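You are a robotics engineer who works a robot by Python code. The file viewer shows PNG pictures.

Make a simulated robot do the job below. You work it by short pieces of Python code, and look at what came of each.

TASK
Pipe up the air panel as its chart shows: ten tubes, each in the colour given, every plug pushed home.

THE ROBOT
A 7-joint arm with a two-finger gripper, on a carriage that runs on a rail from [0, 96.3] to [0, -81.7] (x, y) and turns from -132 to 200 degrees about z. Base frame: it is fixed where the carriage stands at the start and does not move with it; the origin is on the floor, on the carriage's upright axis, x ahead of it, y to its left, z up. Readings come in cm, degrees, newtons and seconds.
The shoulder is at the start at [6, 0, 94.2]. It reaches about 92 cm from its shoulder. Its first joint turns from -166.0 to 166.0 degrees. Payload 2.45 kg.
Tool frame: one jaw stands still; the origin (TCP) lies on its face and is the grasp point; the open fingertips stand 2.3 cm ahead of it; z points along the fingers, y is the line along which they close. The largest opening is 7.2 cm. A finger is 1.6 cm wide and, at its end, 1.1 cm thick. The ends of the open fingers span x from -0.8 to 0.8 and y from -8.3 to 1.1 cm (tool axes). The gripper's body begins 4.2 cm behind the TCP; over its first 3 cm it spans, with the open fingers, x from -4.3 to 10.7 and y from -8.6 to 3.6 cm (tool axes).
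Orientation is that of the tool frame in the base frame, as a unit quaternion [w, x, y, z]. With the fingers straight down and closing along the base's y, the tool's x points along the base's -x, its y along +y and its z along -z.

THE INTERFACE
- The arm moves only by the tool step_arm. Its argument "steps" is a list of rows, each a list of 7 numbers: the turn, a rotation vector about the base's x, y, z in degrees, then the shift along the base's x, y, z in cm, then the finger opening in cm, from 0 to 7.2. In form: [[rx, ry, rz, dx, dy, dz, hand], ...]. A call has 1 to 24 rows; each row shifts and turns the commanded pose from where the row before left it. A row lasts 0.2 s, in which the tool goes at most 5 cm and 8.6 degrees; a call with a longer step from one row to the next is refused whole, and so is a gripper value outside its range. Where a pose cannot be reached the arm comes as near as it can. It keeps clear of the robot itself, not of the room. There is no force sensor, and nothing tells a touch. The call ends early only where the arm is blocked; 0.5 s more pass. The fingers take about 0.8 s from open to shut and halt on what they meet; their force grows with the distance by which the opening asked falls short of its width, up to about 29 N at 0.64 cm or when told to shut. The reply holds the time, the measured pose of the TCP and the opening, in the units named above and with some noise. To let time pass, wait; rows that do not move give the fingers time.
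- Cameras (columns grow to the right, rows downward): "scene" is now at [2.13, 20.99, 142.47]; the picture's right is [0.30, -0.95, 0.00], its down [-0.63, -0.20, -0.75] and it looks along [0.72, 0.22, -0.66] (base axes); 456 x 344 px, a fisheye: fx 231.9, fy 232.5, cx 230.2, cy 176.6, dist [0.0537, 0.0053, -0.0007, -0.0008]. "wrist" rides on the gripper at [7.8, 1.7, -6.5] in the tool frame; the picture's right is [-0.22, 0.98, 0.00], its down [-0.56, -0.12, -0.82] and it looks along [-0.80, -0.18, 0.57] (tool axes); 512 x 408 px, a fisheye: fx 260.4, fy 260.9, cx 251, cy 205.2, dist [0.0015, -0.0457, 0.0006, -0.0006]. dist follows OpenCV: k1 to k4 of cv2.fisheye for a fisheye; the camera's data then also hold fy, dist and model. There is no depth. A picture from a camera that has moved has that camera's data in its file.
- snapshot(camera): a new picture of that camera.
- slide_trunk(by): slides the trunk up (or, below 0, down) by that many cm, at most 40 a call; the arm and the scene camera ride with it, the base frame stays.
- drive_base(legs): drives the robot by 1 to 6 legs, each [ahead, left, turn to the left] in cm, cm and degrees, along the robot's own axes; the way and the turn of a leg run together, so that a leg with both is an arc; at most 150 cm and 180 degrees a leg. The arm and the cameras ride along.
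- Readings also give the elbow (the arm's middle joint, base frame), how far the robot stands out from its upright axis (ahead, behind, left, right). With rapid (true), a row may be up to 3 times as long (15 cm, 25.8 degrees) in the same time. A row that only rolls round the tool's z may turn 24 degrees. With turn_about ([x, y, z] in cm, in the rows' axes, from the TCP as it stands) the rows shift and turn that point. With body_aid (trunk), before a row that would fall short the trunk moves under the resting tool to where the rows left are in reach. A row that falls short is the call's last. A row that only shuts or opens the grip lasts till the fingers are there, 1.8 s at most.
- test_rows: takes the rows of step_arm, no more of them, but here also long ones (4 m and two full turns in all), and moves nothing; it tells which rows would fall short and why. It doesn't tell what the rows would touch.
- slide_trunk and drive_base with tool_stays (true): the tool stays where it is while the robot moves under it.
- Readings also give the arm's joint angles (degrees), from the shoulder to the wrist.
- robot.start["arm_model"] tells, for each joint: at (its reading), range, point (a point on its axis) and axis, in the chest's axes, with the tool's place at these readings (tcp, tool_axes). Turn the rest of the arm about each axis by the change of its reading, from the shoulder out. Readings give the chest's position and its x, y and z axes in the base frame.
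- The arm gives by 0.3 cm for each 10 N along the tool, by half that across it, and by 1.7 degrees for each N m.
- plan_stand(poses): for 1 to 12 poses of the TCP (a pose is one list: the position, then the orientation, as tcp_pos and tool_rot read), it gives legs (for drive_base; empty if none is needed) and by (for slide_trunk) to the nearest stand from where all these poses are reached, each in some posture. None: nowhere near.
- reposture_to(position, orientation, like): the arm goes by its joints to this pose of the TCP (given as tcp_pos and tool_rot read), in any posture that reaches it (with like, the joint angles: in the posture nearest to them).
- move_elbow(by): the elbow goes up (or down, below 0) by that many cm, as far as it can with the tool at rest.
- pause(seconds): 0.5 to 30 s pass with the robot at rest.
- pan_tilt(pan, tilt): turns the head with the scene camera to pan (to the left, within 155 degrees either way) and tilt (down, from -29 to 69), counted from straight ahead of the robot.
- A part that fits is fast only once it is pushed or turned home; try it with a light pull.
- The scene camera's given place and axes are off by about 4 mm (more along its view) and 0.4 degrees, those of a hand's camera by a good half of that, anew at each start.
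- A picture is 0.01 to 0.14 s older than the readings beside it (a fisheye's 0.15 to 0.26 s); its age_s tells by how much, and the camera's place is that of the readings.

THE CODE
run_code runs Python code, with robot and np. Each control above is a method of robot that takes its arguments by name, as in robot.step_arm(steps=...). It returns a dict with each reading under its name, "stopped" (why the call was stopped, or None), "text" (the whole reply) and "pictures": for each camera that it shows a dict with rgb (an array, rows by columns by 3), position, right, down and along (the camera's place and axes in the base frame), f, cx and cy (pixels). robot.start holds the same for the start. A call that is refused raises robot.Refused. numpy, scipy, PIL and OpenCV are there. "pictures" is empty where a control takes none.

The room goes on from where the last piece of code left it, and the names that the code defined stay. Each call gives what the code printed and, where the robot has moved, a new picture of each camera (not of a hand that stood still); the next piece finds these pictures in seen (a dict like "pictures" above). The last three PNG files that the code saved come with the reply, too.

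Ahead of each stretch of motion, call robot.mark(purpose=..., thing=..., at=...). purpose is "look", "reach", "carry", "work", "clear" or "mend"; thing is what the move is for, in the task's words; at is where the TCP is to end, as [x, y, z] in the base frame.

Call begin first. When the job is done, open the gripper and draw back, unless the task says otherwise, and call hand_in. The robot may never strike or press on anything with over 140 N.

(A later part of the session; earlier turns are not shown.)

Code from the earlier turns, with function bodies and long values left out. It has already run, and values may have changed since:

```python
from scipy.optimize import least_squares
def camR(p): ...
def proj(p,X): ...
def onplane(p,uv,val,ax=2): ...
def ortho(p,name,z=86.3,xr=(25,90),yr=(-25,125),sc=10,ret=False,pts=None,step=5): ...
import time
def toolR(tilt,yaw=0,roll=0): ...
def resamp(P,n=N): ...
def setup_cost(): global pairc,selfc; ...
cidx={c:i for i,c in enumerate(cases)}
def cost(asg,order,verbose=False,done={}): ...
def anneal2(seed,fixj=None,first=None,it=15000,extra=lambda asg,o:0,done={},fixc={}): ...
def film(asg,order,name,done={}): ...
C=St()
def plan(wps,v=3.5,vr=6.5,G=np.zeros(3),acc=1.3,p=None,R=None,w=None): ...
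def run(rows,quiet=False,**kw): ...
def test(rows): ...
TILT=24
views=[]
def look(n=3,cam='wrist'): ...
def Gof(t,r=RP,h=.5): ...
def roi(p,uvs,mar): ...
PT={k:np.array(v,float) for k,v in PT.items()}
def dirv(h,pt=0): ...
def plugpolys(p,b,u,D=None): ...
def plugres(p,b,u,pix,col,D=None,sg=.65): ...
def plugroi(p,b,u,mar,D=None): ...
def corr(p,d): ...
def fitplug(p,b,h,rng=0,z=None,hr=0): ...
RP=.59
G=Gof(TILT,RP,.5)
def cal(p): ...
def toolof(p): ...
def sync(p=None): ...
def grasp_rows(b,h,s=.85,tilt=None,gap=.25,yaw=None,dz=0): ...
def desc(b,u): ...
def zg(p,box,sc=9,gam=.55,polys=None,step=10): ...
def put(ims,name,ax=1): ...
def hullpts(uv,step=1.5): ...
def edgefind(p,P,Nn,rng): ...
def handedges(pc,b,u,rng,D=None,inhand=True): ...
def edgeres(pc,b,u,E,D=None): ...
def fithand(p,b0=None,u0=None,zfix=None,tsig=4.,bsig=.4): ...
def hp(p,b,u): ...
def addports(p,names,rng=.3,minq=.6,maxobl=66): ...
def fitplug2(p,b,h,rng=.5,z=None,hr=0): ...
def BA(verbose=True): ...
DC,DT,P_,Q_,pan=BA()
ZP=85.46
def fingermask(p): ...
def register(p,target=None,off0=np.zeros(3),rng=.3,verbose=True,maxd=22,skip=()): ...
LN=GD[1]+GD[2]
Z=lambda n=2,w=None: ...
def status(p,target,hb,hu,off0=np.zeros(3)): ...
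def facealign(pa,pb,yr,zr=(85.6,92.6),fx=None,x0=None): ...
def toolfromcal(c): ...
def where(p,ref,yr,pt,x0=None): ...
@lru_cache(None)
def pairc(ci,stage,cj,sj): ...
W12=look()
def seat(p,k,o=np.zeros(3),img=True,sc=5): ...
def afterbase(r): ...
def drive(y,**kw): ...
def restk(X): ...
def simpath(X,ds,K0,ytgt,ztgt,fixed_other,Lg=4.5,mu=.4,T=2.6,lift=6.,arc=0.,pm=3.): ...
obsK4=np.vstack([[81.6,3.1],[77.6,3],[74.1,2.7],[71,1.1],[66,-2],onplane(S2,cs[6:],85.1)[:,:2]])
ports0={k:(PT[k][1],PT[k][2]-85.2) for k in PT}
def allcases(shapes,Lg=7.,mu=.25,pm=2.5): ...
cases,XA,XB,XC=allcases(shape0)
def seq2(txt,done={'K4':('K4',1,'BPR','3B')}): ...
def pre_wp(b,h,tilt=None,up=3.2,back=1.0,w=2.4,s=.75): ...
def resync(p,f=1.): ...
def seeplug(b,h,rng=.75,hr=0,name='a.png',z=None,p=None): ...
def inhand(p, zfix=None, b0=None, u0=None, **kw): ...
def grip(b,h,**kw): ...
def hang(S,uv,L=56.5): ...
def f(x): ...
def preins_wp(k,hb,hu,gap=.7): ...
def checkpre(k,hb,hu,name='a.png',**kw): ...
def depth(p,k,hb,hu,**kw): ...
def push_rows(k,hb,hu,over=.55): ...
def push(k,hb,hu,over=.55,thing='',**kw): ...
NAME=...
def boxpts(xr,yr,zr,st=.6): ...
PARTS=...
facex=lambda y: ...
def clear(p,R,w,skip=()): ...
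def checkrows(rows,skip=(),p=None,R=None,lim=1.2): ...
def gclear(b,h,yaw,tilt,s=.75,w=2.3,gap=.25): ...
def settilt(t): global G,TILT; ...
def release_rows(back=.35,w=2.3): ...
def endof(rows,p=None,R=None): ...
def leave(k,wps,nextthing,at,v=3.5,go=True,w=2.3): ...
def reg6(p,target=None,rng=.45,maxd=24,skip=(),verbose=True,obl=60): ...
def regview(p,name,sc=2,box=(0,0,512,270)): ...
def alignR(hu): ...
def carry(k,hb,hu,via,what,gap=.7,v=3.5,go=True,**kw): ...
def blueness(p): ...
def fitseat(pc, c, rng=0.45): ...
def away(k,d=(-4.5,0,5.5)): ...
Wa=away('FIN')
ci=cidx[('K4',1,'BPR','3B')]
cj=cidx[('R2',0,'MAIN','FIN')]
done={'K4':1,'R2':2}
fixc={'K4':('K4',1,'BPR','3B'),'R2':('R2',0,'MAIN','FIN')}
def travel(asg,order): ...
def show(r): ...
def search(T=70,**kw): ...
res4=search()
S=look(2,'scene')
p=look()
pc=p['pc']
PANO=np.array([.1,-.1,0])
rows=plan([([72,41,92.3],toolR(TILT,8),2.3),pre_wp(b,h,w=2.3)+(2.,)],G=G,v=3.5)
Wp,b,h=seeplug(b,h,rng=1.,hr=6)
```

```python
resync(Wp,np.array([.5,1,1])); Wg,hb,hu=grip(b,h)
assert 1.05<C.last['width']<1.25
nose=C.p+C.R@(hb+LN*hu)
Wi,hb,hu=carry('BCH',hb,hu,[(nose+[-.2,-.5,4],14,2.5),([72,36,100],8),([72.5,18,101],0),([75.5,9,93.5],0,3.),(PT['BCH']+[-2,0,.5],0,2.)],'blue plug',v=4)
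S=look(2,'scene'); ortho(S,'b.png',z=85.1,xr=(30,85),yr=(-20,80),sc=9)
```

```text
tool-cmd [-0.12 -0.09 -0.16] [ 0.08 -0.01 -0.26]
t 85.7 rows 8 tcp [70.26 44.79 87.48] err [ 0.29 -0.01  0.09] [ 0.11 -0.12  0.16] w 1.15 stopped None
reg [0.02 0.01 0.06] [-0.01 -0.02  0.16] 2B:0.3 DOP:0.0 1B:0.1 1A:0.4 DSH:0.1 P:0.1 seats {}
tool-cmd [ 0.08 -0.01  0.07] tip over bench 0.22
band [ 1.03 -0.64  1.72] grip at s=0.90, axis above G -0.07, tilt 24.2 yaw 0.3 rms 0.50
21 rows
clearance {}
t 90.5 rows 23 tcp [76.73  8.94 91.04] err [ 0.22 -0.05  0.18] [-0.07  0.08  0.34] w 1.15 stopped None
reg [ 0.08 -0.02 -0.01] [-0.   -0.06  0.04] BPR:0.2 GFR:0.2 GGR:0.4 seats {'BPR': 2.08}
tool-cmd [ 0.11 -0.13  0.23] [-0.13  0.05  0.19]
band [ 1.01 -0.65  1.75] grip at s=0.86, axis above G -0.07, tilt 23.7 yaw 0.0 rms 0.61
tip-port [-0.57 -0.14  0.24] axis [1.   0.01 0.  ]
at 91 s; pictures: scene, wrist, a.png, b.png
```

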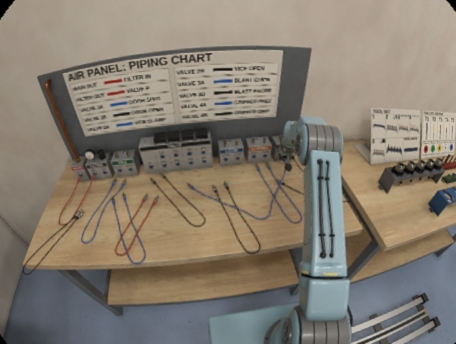

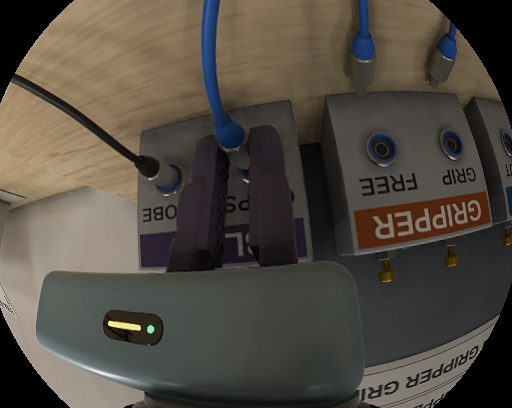

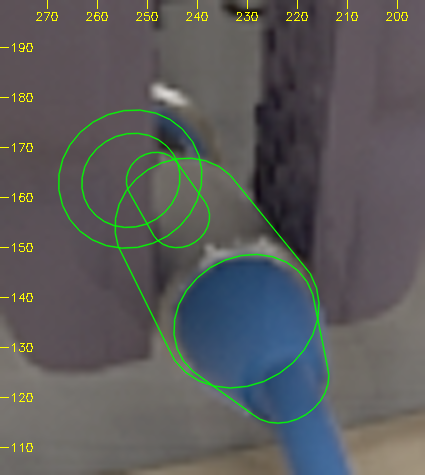

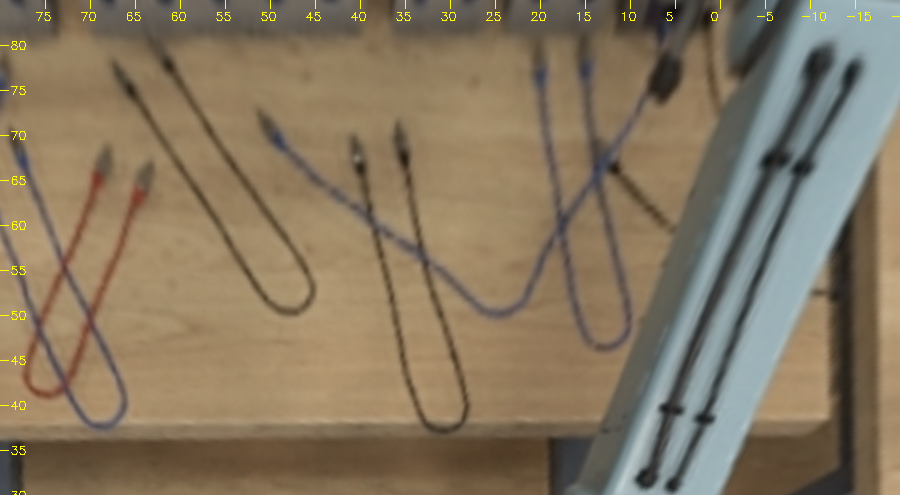

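```python
Wh,d=push('BCH',hb,hu,thing='B3'); put([zg(Wh,(205,110,260,190),4)],'a.png')
```

```text
t 92.7 rows 9 tcp [78.89  9.07 90.85] err [-0.39  0.06 -0.01] [-0.18  0.79 -0.27] w 1.15 stopped None
reg [ 0.1  -0.11  0.04] [-0.01 -0.05  0.01] BPR:0.3 GFR:0.4 GGR:0.4 seats {'BPR': 2.02}
band(no slip) 1.99, slip -0.06, lateral [ 0.04 -0.  ] give [-0.47 -0.03  0.  ] pitch 0.70
at 93 s; pictures: scene, wrist, a.png
```

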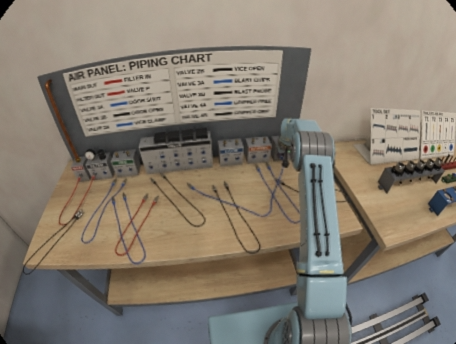

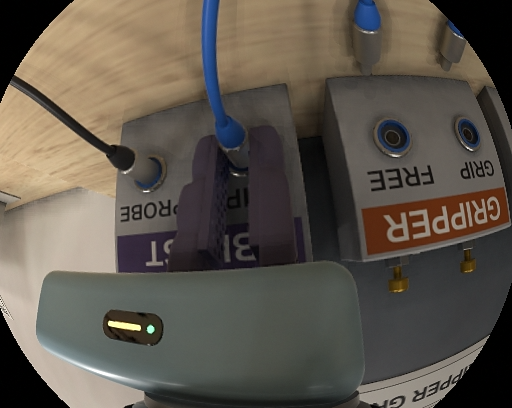

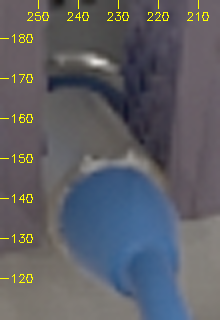

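```python
b=np.array([66.3,39.7,ZP]);h=15
leave('BCH',[([74,13,95],toolR(TILT,2),2.3),([68,31,95],toolR(TILT,10),2.3),pre_wp(b,h,w=2.3)+(2.2,)],'black tube before DOOR, left plug',b+[0,.6,2],v=4.2)
Wp,b,h=seeplug(b,h,rng=1.,hr=6)
```

```text
clearance {'fix': (0.41, 'block0', 3), 'mov': (0.41, 'block0', 3)}
t 97.6 rows 18 tcp [65.32 40.41 90.54] err [ 0.12  0.08 -0.05] [-0.17 -0.23 -0.25] w 2.28 stopped None
reg [0.12 0.06 0.02] [-0.    0.02  0.09] 3B:0.1 3A:0.2 DSH:0.0 2B:0.1 2A:0.2 GGR:0.1 1B:0.1 1A:0.2 seats {}
plug [65.67 39.63 85.46] heading 13.8 q 0.91
at 98 s; pictures: scene, wrist, a.png
```

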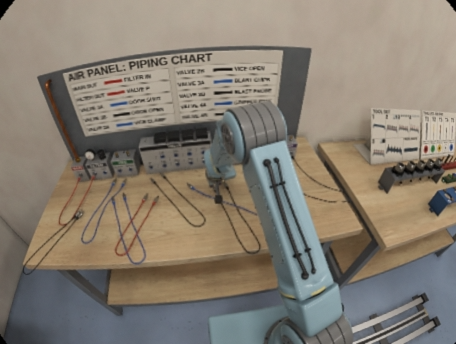

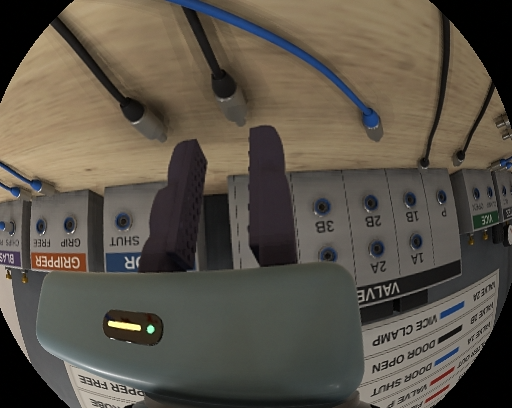

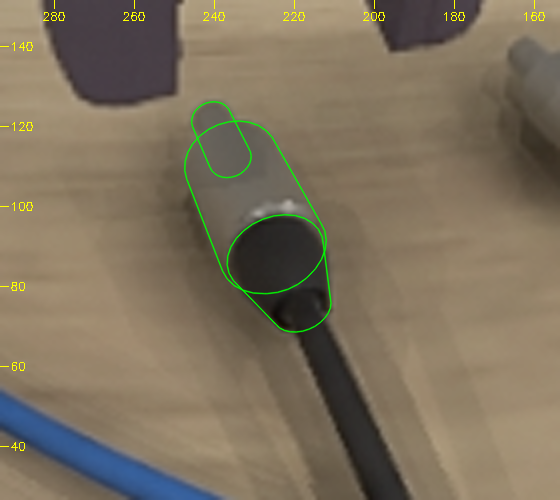

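```python
resync(Wp,np.array([.5,1,1])); Wg,hb,hu=grip(b,h)
assert 1.05<C.last['width']<1.25
nose=C.p+C.R@(hb+LN*hu)
Wi,hb,hu=carry('4B',hb,hu,[(nose+[1.2,.3,1.0],12,1.8),(PT['4B']+[-3,-.2,-.3],2,2.6)],'black plug')
checkrows(push_rows('4B',hb,hu),skip=('4B',))
```

```text
tool-cmd [-0.11  0.12 -0.22] [-0.14 -0.22 -0.27]
t 99.6 rows 8 tcp [65.7  40.31 87.58] err [0.06 0.03 0.19] [-0.15  0.03  0.13] w 1.11 stopped None
reg [ 0.06 -0.12  0.09] [-0.02  0.01  0.07] 3B:0.2 DSH:0.2 2B:0.2 2A:0.2 GGR:0.1 1B:0.1 seats {}
tool-cmd [-0.07  0.04  0.12] tip over bench 0.27
band [ 0.84 -0.65  1.93] grip at s=0.63, axis above G -0.17, tilt 23.2 yaw 0.3 rms 0.56
9 rows
clearance {}
t 101.9 rows 11 tcp [76.24 43.51 91.25] err [ 0.17 -0.04  0.32] [-0.02 -0.2   0.11] w 1.11 stopped None
reg [ 0.06 -0.06  0.08] [ 0.04 -0.01  0.08] 3B:0.3 3A:0.7 DOP:0.1 2B:0.1 2A:0.5 DSH:0.1 1B:0.5 seats {}
tool-cmd [-0.06 -0.06  0.18] [-0.   -0.26  0.32]
band [ 0.82 -0.66  1.95] grip at s=0.62, axis above G -0.18, tilt 23.0 yaw 0.1 rms 0.54
tip-port [-0.73 -0.05  0.2 ] axis [1.   0.01 0.01]
clearance {'ring': (1.05, 'block39', 6), 'fix': (0.24, 'block39', 6), 'mov': (0.24, 'block39', 6)}
at 102 s; pictures: scene, wrist, b.png, a.png
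```

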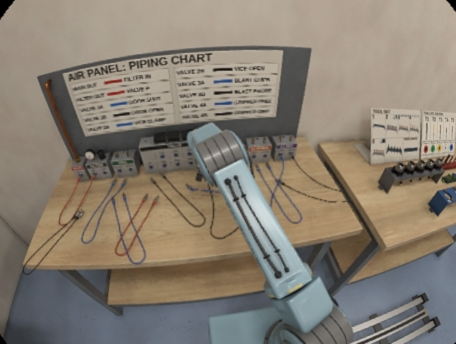

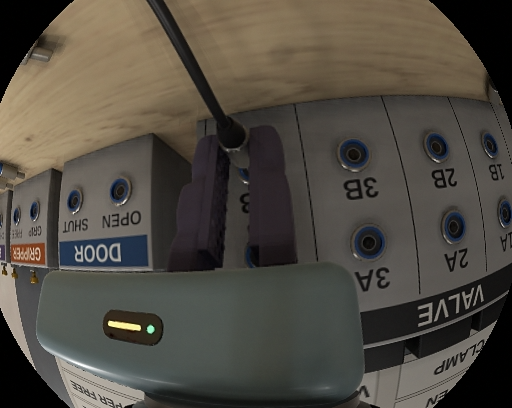

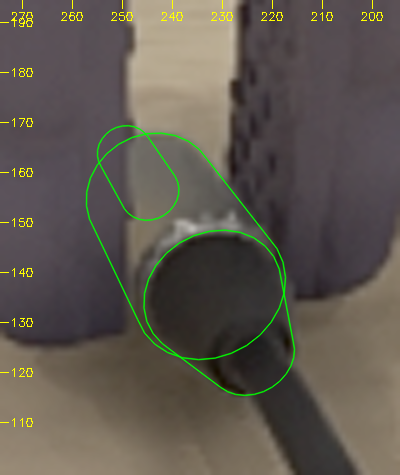

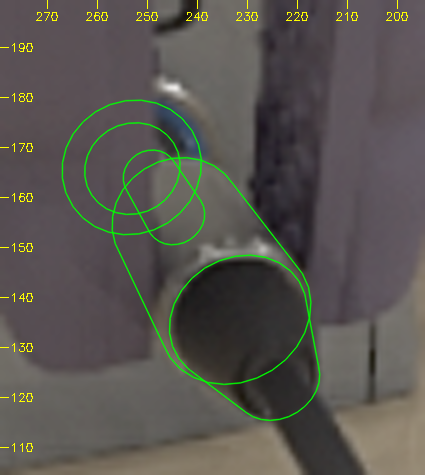

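```python
Wh,d=push('4B',hb,hu,thing='K3'); put([zg(Wh,(205,110,260,190),4)],'a.png')
S=look(2,'scene'); ortho(S,'b.png',z=85.1,xr=(30,85),yr=(-20,80),sc=9)
```

```text
t 103.8 rows 9 tcp [78.79 43.49 90.85] err [-0.07 -0.07 -0.08] [-0.09 -0.23 -0.14] w 1.11 stopped None
reg [-0.11  0.04 -0.05] [0.09 0.09 0.08] 3B:0.4 3A:0.3 DOP:0.1 2B:0.4 2A:0.6 DSH:0.1 seats {}
band(no slip) 1.87, slip -0.01, lateral [0.05 0.1 ] give [-0.35 -0.04 -0.07] pitch -0.12
at 104 s; pictures: scene, wrist, a.png, b.png
```

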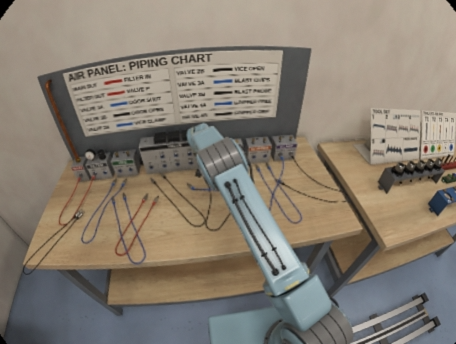

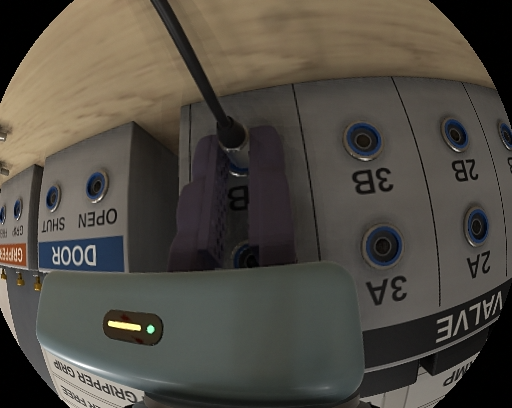

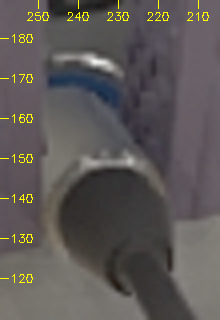

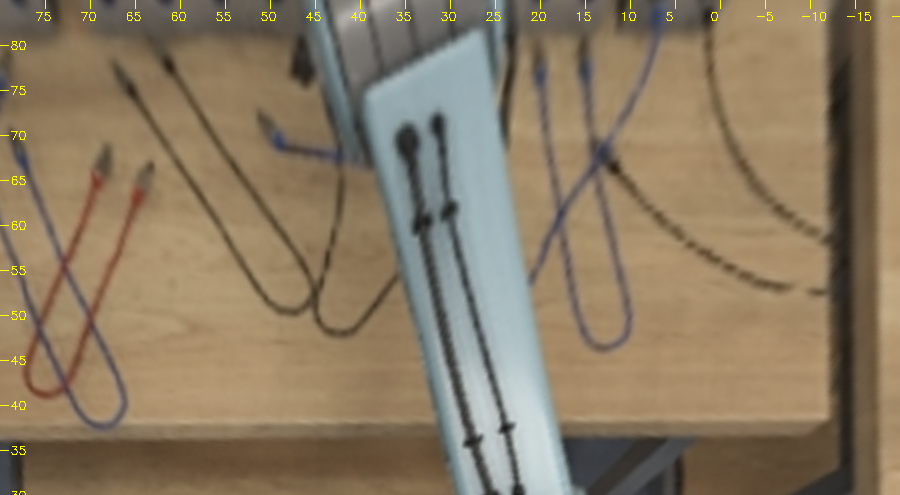

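```python
def more(k,dx=.3):
    run([[0,0,0,dx/2,0,0,0]]*2+Z(2)); p=look(); depth(p,k,hb,hu); return p
Wh2=more('4B'); put([zg(p,(205,110,260,190),5) for p in(Wh,Wh2)],'a.png')
```

```text
t 104.7 rows 4 tcp [78.8  43.49 90.85] err [-0.36 -0.07 -0.08] [ 0.16 -0.36 -0.2 ] w 1.11 stopped None
reg [ 0.02 -0.06  0.06] [0.05 0.02 0.11] 3B:0.5 3A:0.8 DOP:0.1 2B:0.4 2A:0.8 DSH:0.3 seats {}
band(no slip) 1.80, slip -0.01, lateral [0.03 0.12] give [-0.58 -0.02 -0.09] pitch -0.23
at 105 s; pictures: scene, wrist, a.png
```

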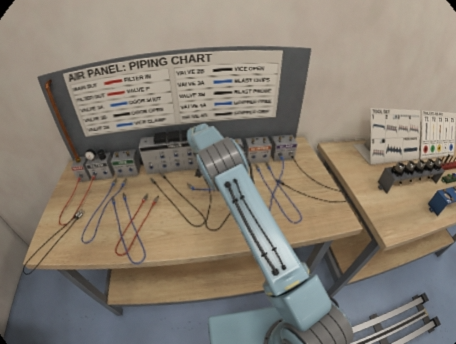

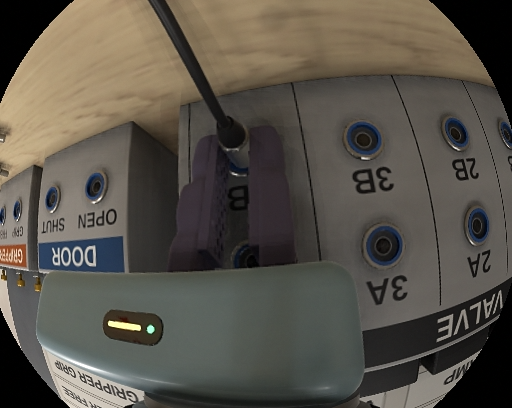

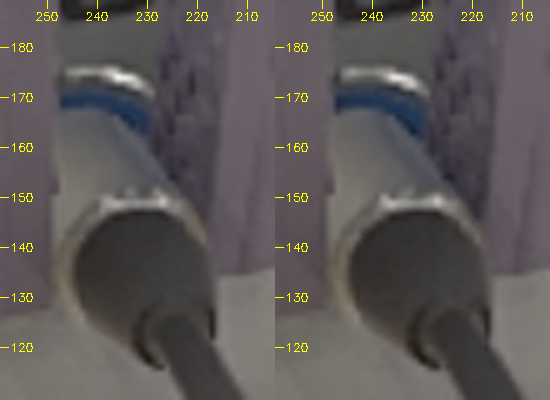

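```python
def away(k,d=(-4.5,0,5.5),back=.35):
    r1=release_rows(back); p1,R1=endof(r1); g=p1+R1@G
    r2=plan([(g+[-.9,0,1.7],R1,2.3,1.5),(g+d,R1,2.3)],G=G,p=p1,R=R1,w=2.3,v=3); checkrows(r1+r2,skip=(k,),lim=.2)
    robot.mark(purpose='clear',thing='plug in '+NAME[k],at=(p1+d).tolist()); run(r1+r2+Z(2,2.3)); p=look(); reg6(p,k); resync(p); return p
def seatpic(p,k,sc=7,r=32):
    uv=np.clip(proj(p['pc'],PT[k]-[1.2,0,0])[0].astype(int),r+1,[511-r,407-r]); return zg(p,(uv[0]-r,uv[1]-r,uv[0]+r,uv[1]+r),sc,.7,step=100)
Wa=away('4B',(-4.5,-2.5,5.2),back=.45); reg6(W12,'BPR')
put([seatpic(Wa,'4B'),seatpic(W12,'BPR')],'a.png')
S=look(2,'scene'); ortho(S,'b.png',z=85.1,xr=(30,85),yr=(-20,80),sc=9)
```

```text
clearance {}
t 107.3 rows 12 tcp [74.34 41.45 96.1 ] err [ 0.13  0.14 -0.03] [-0.11  0.22 -0.02] w 2.32 stopped None
reg [-0.11 -0.01 -0.03] [0.08 0.01 0.08] 4B:0.7 4A:0.4 3B:0.1 3A:0.2 DOP:0.0 2B:0.2 2A:0.3 DSH:0.1 seats {'4B': 2.06}
tool-cmd [-0.11  0.14 -0.1 ] [-0.07  0.2  -0.09]
reg [ 0.17 -0.03  0.01] [-0.01 -0.06  0.07] BPR:0.2 BCH:0.4 GFR:0.2 GGR:0.2 seats {'BPR': 2.09, 'BCH': 1.87}
at 107 s; pictures: scene, wrist, a.png, b.png
```

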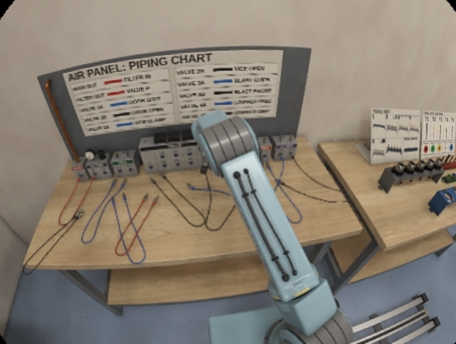

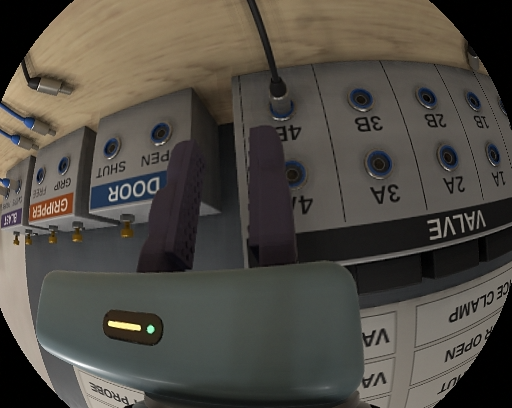

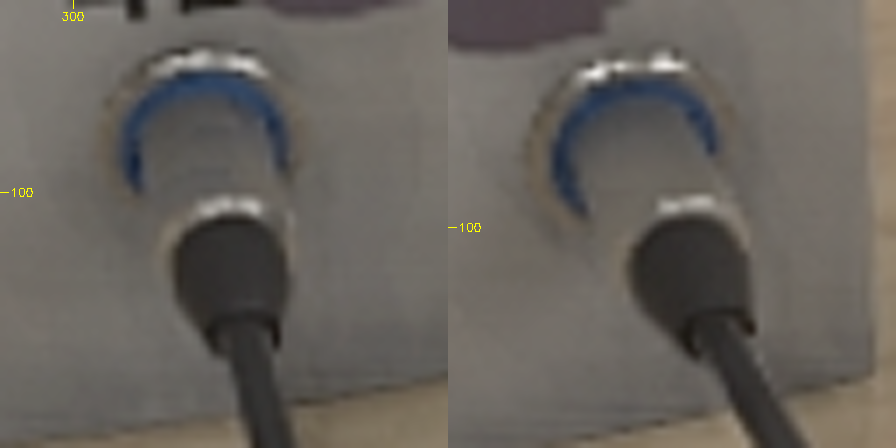

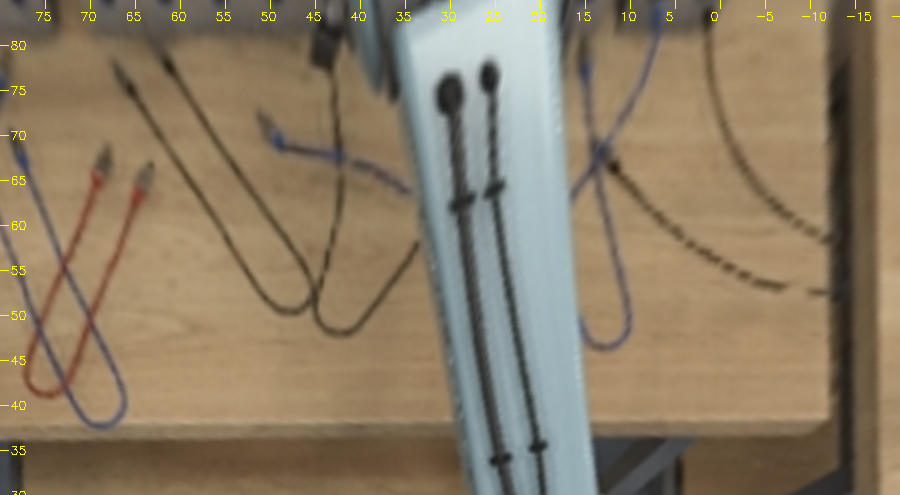

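```python
def refine_map():
    vs=[v for v in views if len(v.get('O',[]))>=3]; names=list(PT); P0=np.array([PT[k] for k in names]); cs=[cal(v) for v in vs]
    from scipy.sparse import lil_matrix
    def f(x):
        P=P0+x[:60].reshape(-1,3); R=[]
        for i,v in enumerate(vs):
            d=x[60+6*i:66+6*i]; O=v['O']; R.append(((proj(corr(cs[i],d),P[[names.index(k) for k,_,_ in O]])-[uv for _,uv,_ in O])*np.array([w for _,_,w in O])[:,None]).ravel()/.15); R+=[d[:3]/.17,d[3:]/.12]
        low=np.array([k[-1]!='A' for k in names]); A=np.c_[np.ones(20),P[:,1]]
        R.append((P[:,0]-A@np.linalg.lstsq(A,P[:,0],rcond=None)[0])/.02); R.append((P[low,2]-88.85)/.015); R.append((P[~low,2]-P[~low,2].mean())/.01)
        R.append(np.array([P[names.index(a+'A'),1]-P[names.index(a+'B'),1] for a in '1234'])/.01); R.append(x[:60]/.5)
        return np.concatenate(R)
    r=least_squares(f,np.zeros(60+6*len(vs)),loss='soft_l1',max_nfev=12); P=P0+r.x[:60].reshape(-1,3); dv=r.x[60:].reshape(-1,6)
    print(len(vs),'mean cam shift',dv.mean(0),'sd',dv.std(0)); print({k:P[i].round(2).tolist() for i,k in enumerate(names)})
    return dict(zip(names,P))
t=time.time(); newPT=refine_map(); print(time.time()-t)
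pc=Wa['pc']
for uv,h0 in[((37,86),35),((28,127),7),((15,141),7)]:
    b0=onplane(pc,uv,ZP)[0]; print(b0,fitplug2(pc,b0,h0,rng=.5,hr=15))
put([zg(Wa,(0,40,110,170),6,.8)],'a.png')
```

```text
18 mean cam shift [ 0.02 -0.02 -0.03  0.01 -0.    0.04] sd [0.08 0.07 0.09 0.02 0.03 0.04]
{'BPR': [80.6, 3.11, 88.87], 'BCH': [80.58, 8.32, 88.86], 'GFR': [80.54, 15.66, 88.85], 'GGR': [80.51, 20.88, 88.86], 'DSH': [80.5, 28.17, 88.86], 'DOP': [80.48, 33.36, 88.85], '4B': [80.45, 42.85, 88.85], '3B': [80.42, 48.64, 88.84], '2B': [80.4, 54.46, 88.84], '1B': [80.38, 60.29, 88.84], 'P': [80.35, 66.3, 88.85], '4A': [80.43, 42.85, 93.84], '3A': [80.41, 48.66, 93.83], '2A': [80.36, 54.47, 93.84], '1A': [80.36, 60.29, 93.84], 'VOP': [80.33, 75.73, 88.86], 'VCL': [80.3, 80.91, 88.86], 'FOUT': [80.28, 88.18, 88.85], 'FIN': [80.25, 93.33, 88.85], 'MAIN': [80.22, 100.65, 88.84]}
5.631591558456421
[72.23 25.13 85.46] (array([72.06, 25.5 , 85.46]), np.float64(28.454033928448258), np.float64(0.47048696366433584))
[75.82 18.42 85.46] (array([74.87, 18.02, 85.46]), np.float64(-3.049617759844967), np.float64(0.5070728146973756))
[76.25 13.91 85.46] (array([76.34, 14.63, 85.46]), np.float64(5.593623691808565), np.float64(0.6541389992423337))
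at 107 s; pictures: a.png
```

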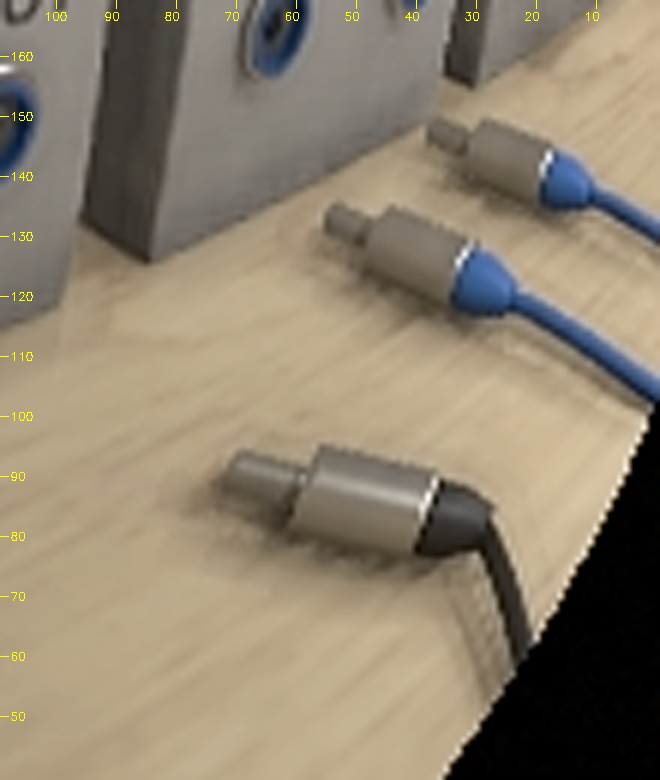

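```python
PT.update(newPT)
PARTS['body']=np.vstack([boxpts((-2.5,2.5),(-8.4,3.4),(-7.4,-4.2)),boxpts((-4.2,-2.5),(-3.4,3.4),(-7.4,-4.4))])
def reach(b,h,via,thing,yaw=None,v=4.,w=2.3,**kw):
    yaw=h if yaw is None else yaw
    wp=pre_wp(b+.75*(dirv(h)-dirv(yaw)),yaw,w=w,**kw)
    rows=plan([(q[0],toolR(TILT,q[1]),w)+tuple(q[2:]) for q in via]+[wp+(2.2,)],G=G,v=v); checkrows(rows)
    robot.mark(purpose='reach',thing=thing,at=(b+.75*dirv(h)-toolR(TILT,yaw)@G).tolist()); run(rows+Z(2,w))
def grip(b,h,f=(.5,1,.6),**kw):
    resync(Wp,np.array(f)); kw.setdefault('dz',-.05); rows=grasp_rows(b,h,s=kw.pop('s',.78),**kw); 
    if checkrows(rows,lim=.8)<.1: raise RuntimeError('too close')
    run(rows); p=look(); reg6(p); tp,tR=toolfromcal(p['pc']); print('tool-cmd',tp-C.p,'tip over bench %.2f'%((tp+tR@[.8,0,2.3])[2]-(ZP-.65)))
    C.p=C.p+.7*(tp-C.p)
    hb,hu=inhand(p,b[2]); put([zg(p,(195,100,275,195),4,.6,polys=hp(p,hb,hu))],'b.png')
    assert 1.03<C.last['width']<1.25, 'width'
    return p,hb,hu
b=np.array([75.6,19.65,ZP]);h=7
gclear(b,h,h,24)
reach(b,h,[([74.5,26,93.5],5)],'blue tube before GRIPPER, left plug')
Wp,b,h=seeplug(b,h,rng=.5)
```

```text
7 24 {}
clearance {}
t 109.8 rows 12 tcp [74.88 20.35 90.73] err [ 0.29 -0.07  0.14] [0.02 0.05 0.04] w 2.32 stopped None
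reg [ 0.29 -0.08  0.03] [-0.01 -0.03  0.07] DSH:0.1 DOP:0.2 BPR:0.1 4B:0.7 seats {'BPR': 1.93, '4B': 1.89}
plug [75.68 19.57 85.46] heading 6.4 q 0.77
at 110 s; pictures: scene, wrist, a.png
```

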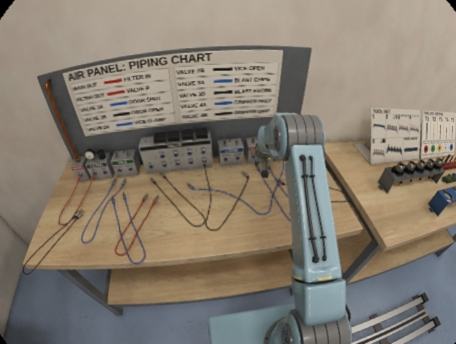

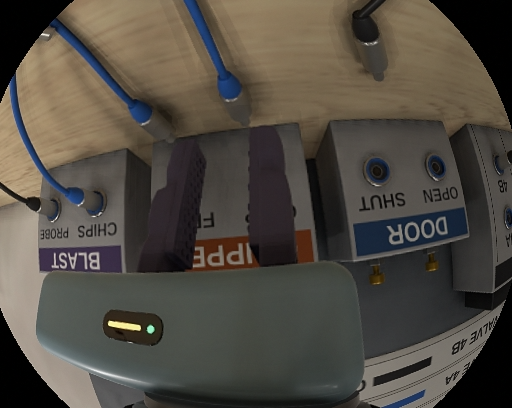

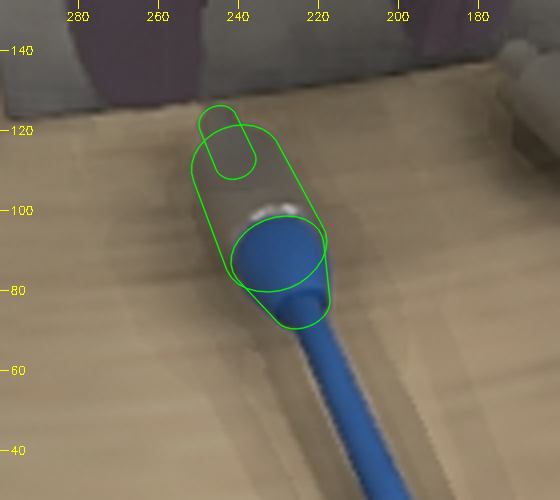

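```python
Wg,hb,hu=grip(b,h)
nose=C.p+C.R@(hb+LN*hu)
Wi,hb,hu=carry('4A',hb,hu,[(nose+[-.9,.2,3],5,2.),([76.5,25,96.5],2),([76.3,38,97.5],0),(PT['4A']+[-2.3,-.2,.4],0,2.2)],'blue plug',v=3.8)
S=look(2,'scene'); ortho(S,'b.png',z=85.1,xr=(30,85),yr=(-20,80),sc=9)
```

```text
tool-cmd [ 0.2  -0.19  0.02] [ 0.02  0.2  -0.09]
clearance {}
t 111.9 rows 9 tcp [75.96 20.38 87.52] err [0.22 0.16 0.18] [0.   0.19 0.21] w 1.13 stopped None
reg [ 0.08 -0.04  0.12] [-0.01 -0.    0.07] DSH:0.1 BCH:0.6 DOP:0.1 BPR:2.7 seats {'BCH': 1.96, 'BPR': 1.62}
tool-cmd [0.06 0.02 0.09] tip over bench 0.19
band [ 0.99 -0.66  1.68] grip at s=0.88, axis above G 0.00, tilt 23.0 yaw -0.0 rms 0.48
15 rows
clearance {}
t 115.7 rows 17 tcp [76.48 43.69 95.65] err [ 0.12  0.18 -0.1 ] [0.29 0.09 0.29] w 1.13 stopped None
reg [ 0.1  -0.04  0.01] [-0.04  0.04 -0.02] 4B:0.4 3A:0.1 3B:0.3 DOP:0.1 2A:0.1 2B:0.2 DSH:0.1 1A:0.1 seats {'4B': 2.05}
tool-cmd [-0.05  0.12 -0.16] [0.2  0.02 0.23]
band [ 1.   -0.65  1.67] grip at s=0.89, axis above G 0.02, tilt 22.7 yaw 0.3 rms 0.63
tip-port [-0.76  0.15 -0.14] axis [1.   0.01 0.01]
at 116 s; pictures: scene, wrist, a.png, b.png
```

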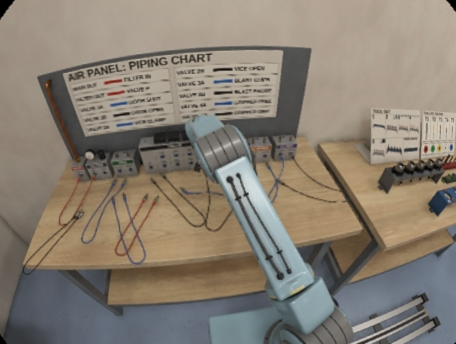

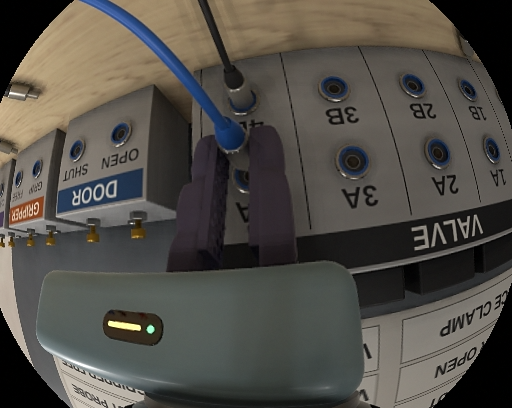

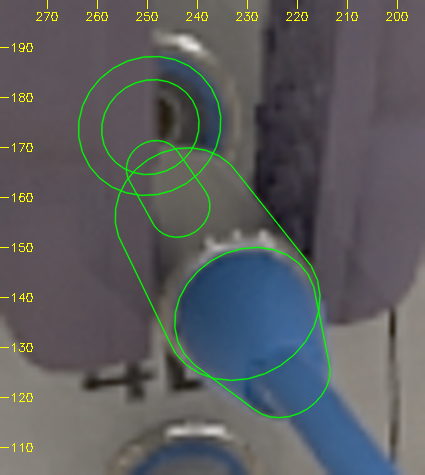

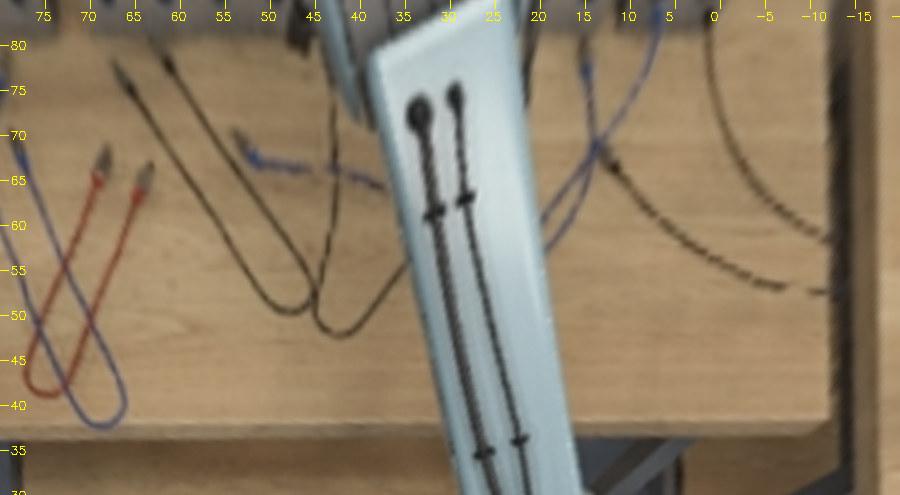

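```python
Wh,d=push('4A',hb,hu,over=.62,thing='B4'); put([zg(Wh,(205,110,260,190),4)],'a.png')
```

```text
t 117.8 rows 10 tcp [79.03 43.52 95.79] err [-0.2   0.03  0.05] [ 0.32  0.58 -0.4 ] w 1.13 stopped None
reg [ 0.07 -0.    0.04] [-0.03  0.07  0.03] 4B:0.1 3A:0.0 3B:0.3 DOP:0.1 2A:0.2 2B:0.2 seats {'4B': 1.99}
band(no slip) 1.91, slip 0.08, lateral [0.03 0.06] give [-0.46 -0.02 -0.02] pitch 0.59
at 118 s; pictures: scene, wrist, a.png
```

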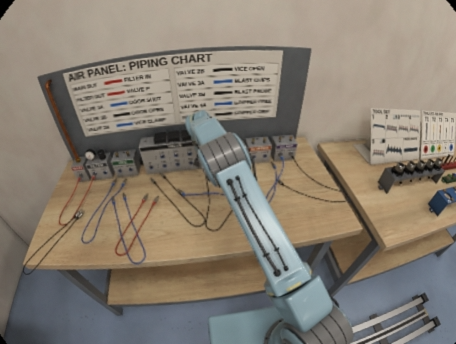

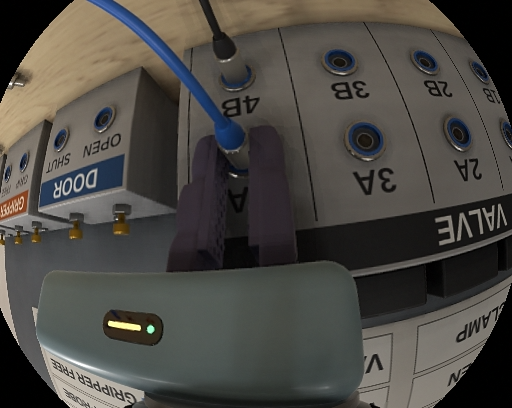

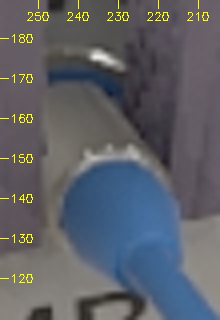

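```python
b=np.array([76.4,14.75,ZP]);h=5
leave('4A',[([76,36,97.5],toolR(TILT,0),2.3),([75.5,20,94],toolR(TILT,3),2.3),pre_wp(b,h,w=2.3)+(2.2,)],'blue tube before GRIPPER, right plug',b+[0,.6,2],v=4)
Wp,b,h=seeplug(b,h,rng=1.,hr=8)
S=look(2,'scene'); ortho(S,'b.png',z=85.1,xr=(30,85),yr=(-20,80),sc=9)
```

```text
clearance {'fix': (0.21, 'block39', 0), 'mov': (0.21, 'block39', 0)}
t 121.8 rows 15 tcp [75.95 15.64 90.59] err [0.53 0.08 0.  ] [ 0.23 -0.03 -0.03] w 2.27 stopped None
reg [ 0.1  -0.02 -0.03] [-0.01 -0.06  0.  ] GGR:0.2 BCH:0.9 BPR:0.7 DSH:0.2 DOP:0.3 seats {'BCH': 2.08, 'BPR': 1.93}
plug [76.04 15.06 85.46] heading 15.1 q 0.79
at 122 s; pictures: scene, wrist, a.png, b.png
```

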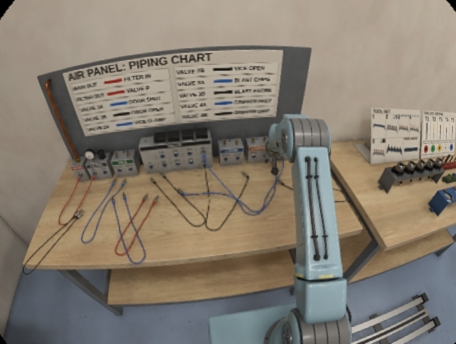

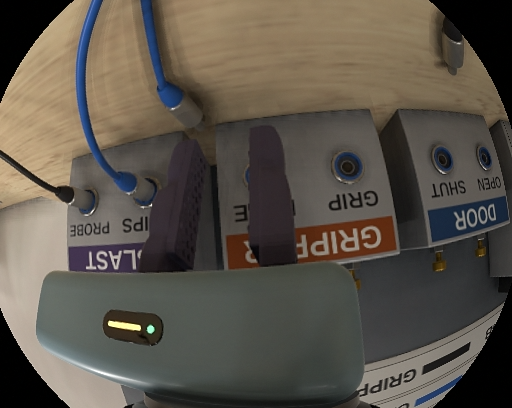

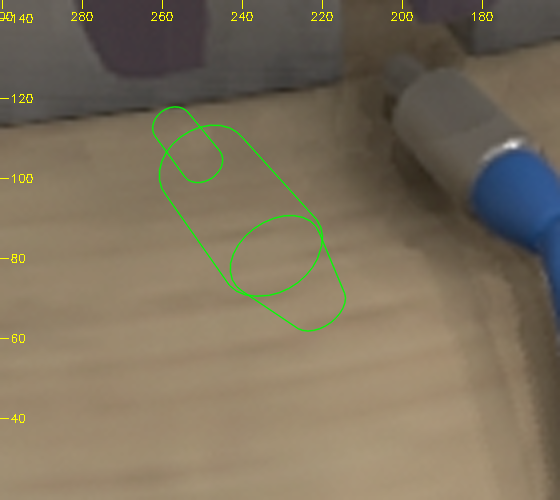

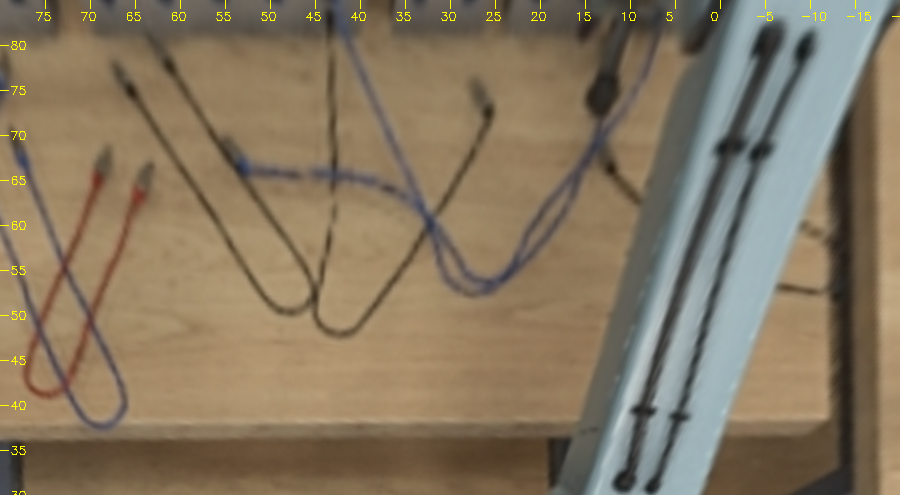

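```python
b=onplane(Wp['pc'],(172,97),ZP)[0]
Wp,b,h=seeplug(b,8,rng=.5,hr=8,p=Wp)
for w in(1.9,2.3): gclear(b,h,h,24,w=w); gclear(b,h,h,28,w=w,s=.65)
```

```text
reg [ 0.1  -0.02 -0.03] [-0.01 -0.06  0.  ] GGR:0.2 BCH:0.9 BPR:0.7 DSH:0.2 DOP:0.3 seats {'BCH': 2.08, 'BPR': 1.93}
plug [76.46 11.98 85.46] heading 7.2 q 0.71
7.207263212860178 24 {'mov': (0.17, 'BCH')}
7.207263212860178 28 {'mov': (0.36, 'BCH')}
7.207263212860178 24 {'mov': (0.01, 'BCH')}
7.207263212860178 28 {'mov': (0.16, 'BCH')}
at 122 s; pictures: a.png
```

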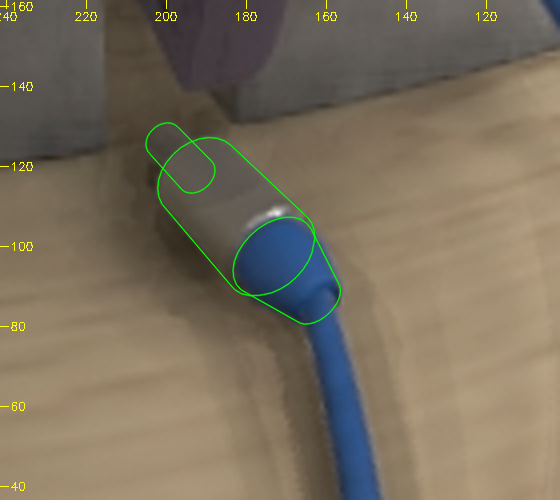

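```python
def grasp_rows(b,h,s=.85,tilt=None,gap=.25,yaw=None,dz=0,w=None,via=[]):
    tilt=tilt or TILT; yaw=h if yaw is None else yaw; w=w or C.w
    g=b+s*dirv(h)+[0,0,dz]; left=dirv(yaw+90); R=toolR(tilt,yaw); Gt=Gof(tilt,RP,.5)
    rows=plan([(q[0],toolR(tilt,q[1]),w)+tuple(q[2:]) for q in via]+[(g+left*(gap+.05)+[0,0,1.6],R,w,1.6),(g+left*gap,R,w,.7)],G=Gt,acc=.8,w=w)
    sh=-left*(gap-.05)
    rows+=[[0,0,0,*(sh/2),w*.75],[0,0,0,*(sh/2),w*.5],[0,0,0,0,0,0,0]]
    return rows
Wg,hb,hu=grip(b,h,w=1.95,s=.7,gap=.28,via=[(b+[.3,.6,2.5],7,1.6)])
nose=C.p+C.R@(hb+LN*hu)
Wi,hb,hu=carry('GFR',hb,hu,[(nose+[-.7,1.2,1.0],5,1.5),(PT['GFR']+[-1.6,-.4,-.3],1,1.8)],'blue plug')
```

```text
tool-cmd [0.35 0.01 0.05] [ 0.17 -0.08 -0.2 ]
clearance {'mov': (0.17, 'BCH', 5)}
t 124.1 rows 10 tcp [76.37 12.66 87.46] err [-0.05  0.04  0.12] [-0.08 -0.07 -0.19] w 1.15 stopped None
reg [0.04 0.07 0.01] [-0.   -0.07  0.07] GFR:0.2 GGR:0.2 BPR:0.3 DSH:0.6 seats {'BPR': 2.05}
tool-cmd [-0.14 -0.04  0.09] tip over bench 0.19
band [ 0.65 -0.65  1.87] grip at s=0.49, axis above G -0.04, tilt 23.3 yaw 0.3 rms 0.55
6 rows
clearance {'mov': (1.02, 'BCH', 0)}
t 125.9 rows 8 tcp [76.35 16.31 90.86] err [0.27 0.02 0.07] [ 0.09 -0.12  0.14] w 1.15 stopped None
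reg [ 0.14 -0.03  0.03] [-0.01 -0.06  0.03] GGR:0.2 DSH:0.3 BPR:0.3 DOP:0.2 seats {'BPR': 1.91}
tool-cmd [0.08 0.07 0.04] [-0.1  -0.08 -0.09]
band [ 0.65 -0.66  1.85] grip at s=0.50, axis above G -0.03, tilt 23.2 yaw 0.4 rms 0.50
tip-port [-0.62  0.06  0.05] axis [1.   0.   0.01]
at 126 s; pictures: scene, wrist, b.png, a.png
```

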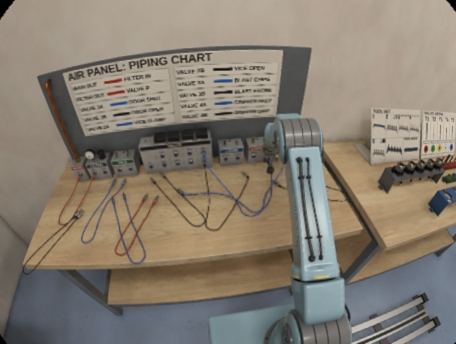

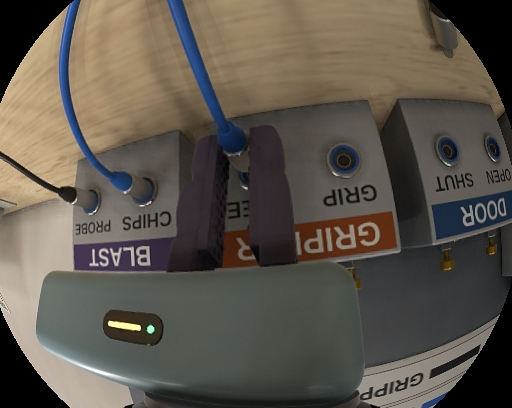

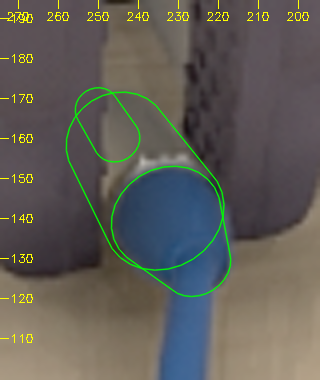

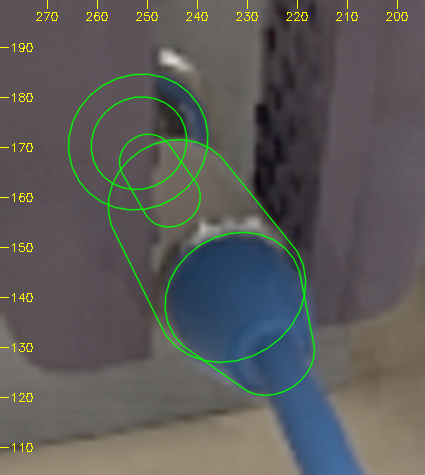

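```python
Wh,d=push('GFR',hb,hu,over=.62,thing='B4'); put([zg(Wh,(205,110,260,190),4)],'a.png')
S=look(2,'scene'); ortho(S,'b.png',z=85.1,xr=(40,85),yr=(-10,70),sc=9)
print(fitplug2(Wi['pc'],onplane(Wi['pc'],(441,14),ZP)[0],30,rng=.5,hr=10))
```

```text
t 127.8 rows 9 tcp [78.65 16.44 90.81] err [-0.29  0.15  0.02] [ 0.14  0.31 -0.09] w 1.15 stopped None
reg [ 0.11 -0.03  0.02] [-0.02  0.02 -0.06] GGR:0.0 BPR:0.3 seats {'BPR': 1.91}
band(no slip) 1.88, slip 0.04, lateral [0.05 0.05] give [-0.43 -0.03 -0.03] pitch 0.36
(array([71.9 , 25.84, 85.46]), np.float64(21.16494201322781), np.float64(0.7268836808796946))
at 128 s; pictures: scene, wrist, a.png, b.png
```

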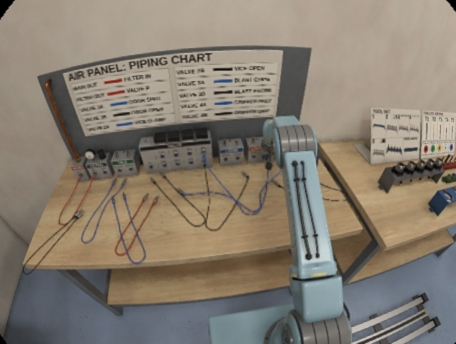

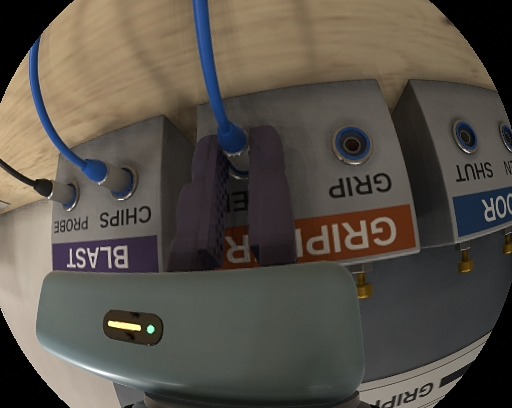

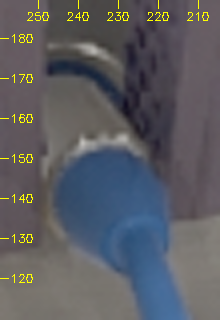

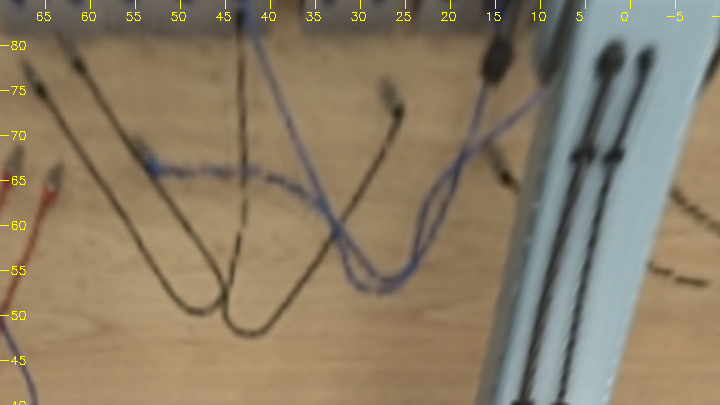

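```python
b=np.array([72.0,25.7,ZP]);h=24
leave('GFR',[([74,21.5,92],toolR(TILT,12),2.3,2.8),pre_wp(b,h,w=2.3)+(2.2,)],'black tube from VALVE 4B, free plug',b+[0,.6,2],v=3.5)
Wp,b,h=seeplug(b,h,rng=.75,hr=8)
```

```text
clearance {'fix': (0.69, 'block13', 0), 'mov': (0.69, 'block13', 0)}
t 131.2 rows 11 tcp [70.87 26.14 90.78] err [ 0.06 -0.01  0.19] [-0.04 -0.1   0.19] w 2.23 stopped None
reg [0.02 0.05 0.03] [-0.01  0.04  0.05] DSH:0.3 GGR:0.9 DOP:0.2 GFR:0.5 4B:0.4 4A:0.5 3B:0.2 seats {'GFR': 1.68, '4B': 1.9, '4A': 1.88}
plug [72.19 25.56 85.46] heading 27.3 q 0.74
at 131 s; pictures: scene, wrist, a.png
```

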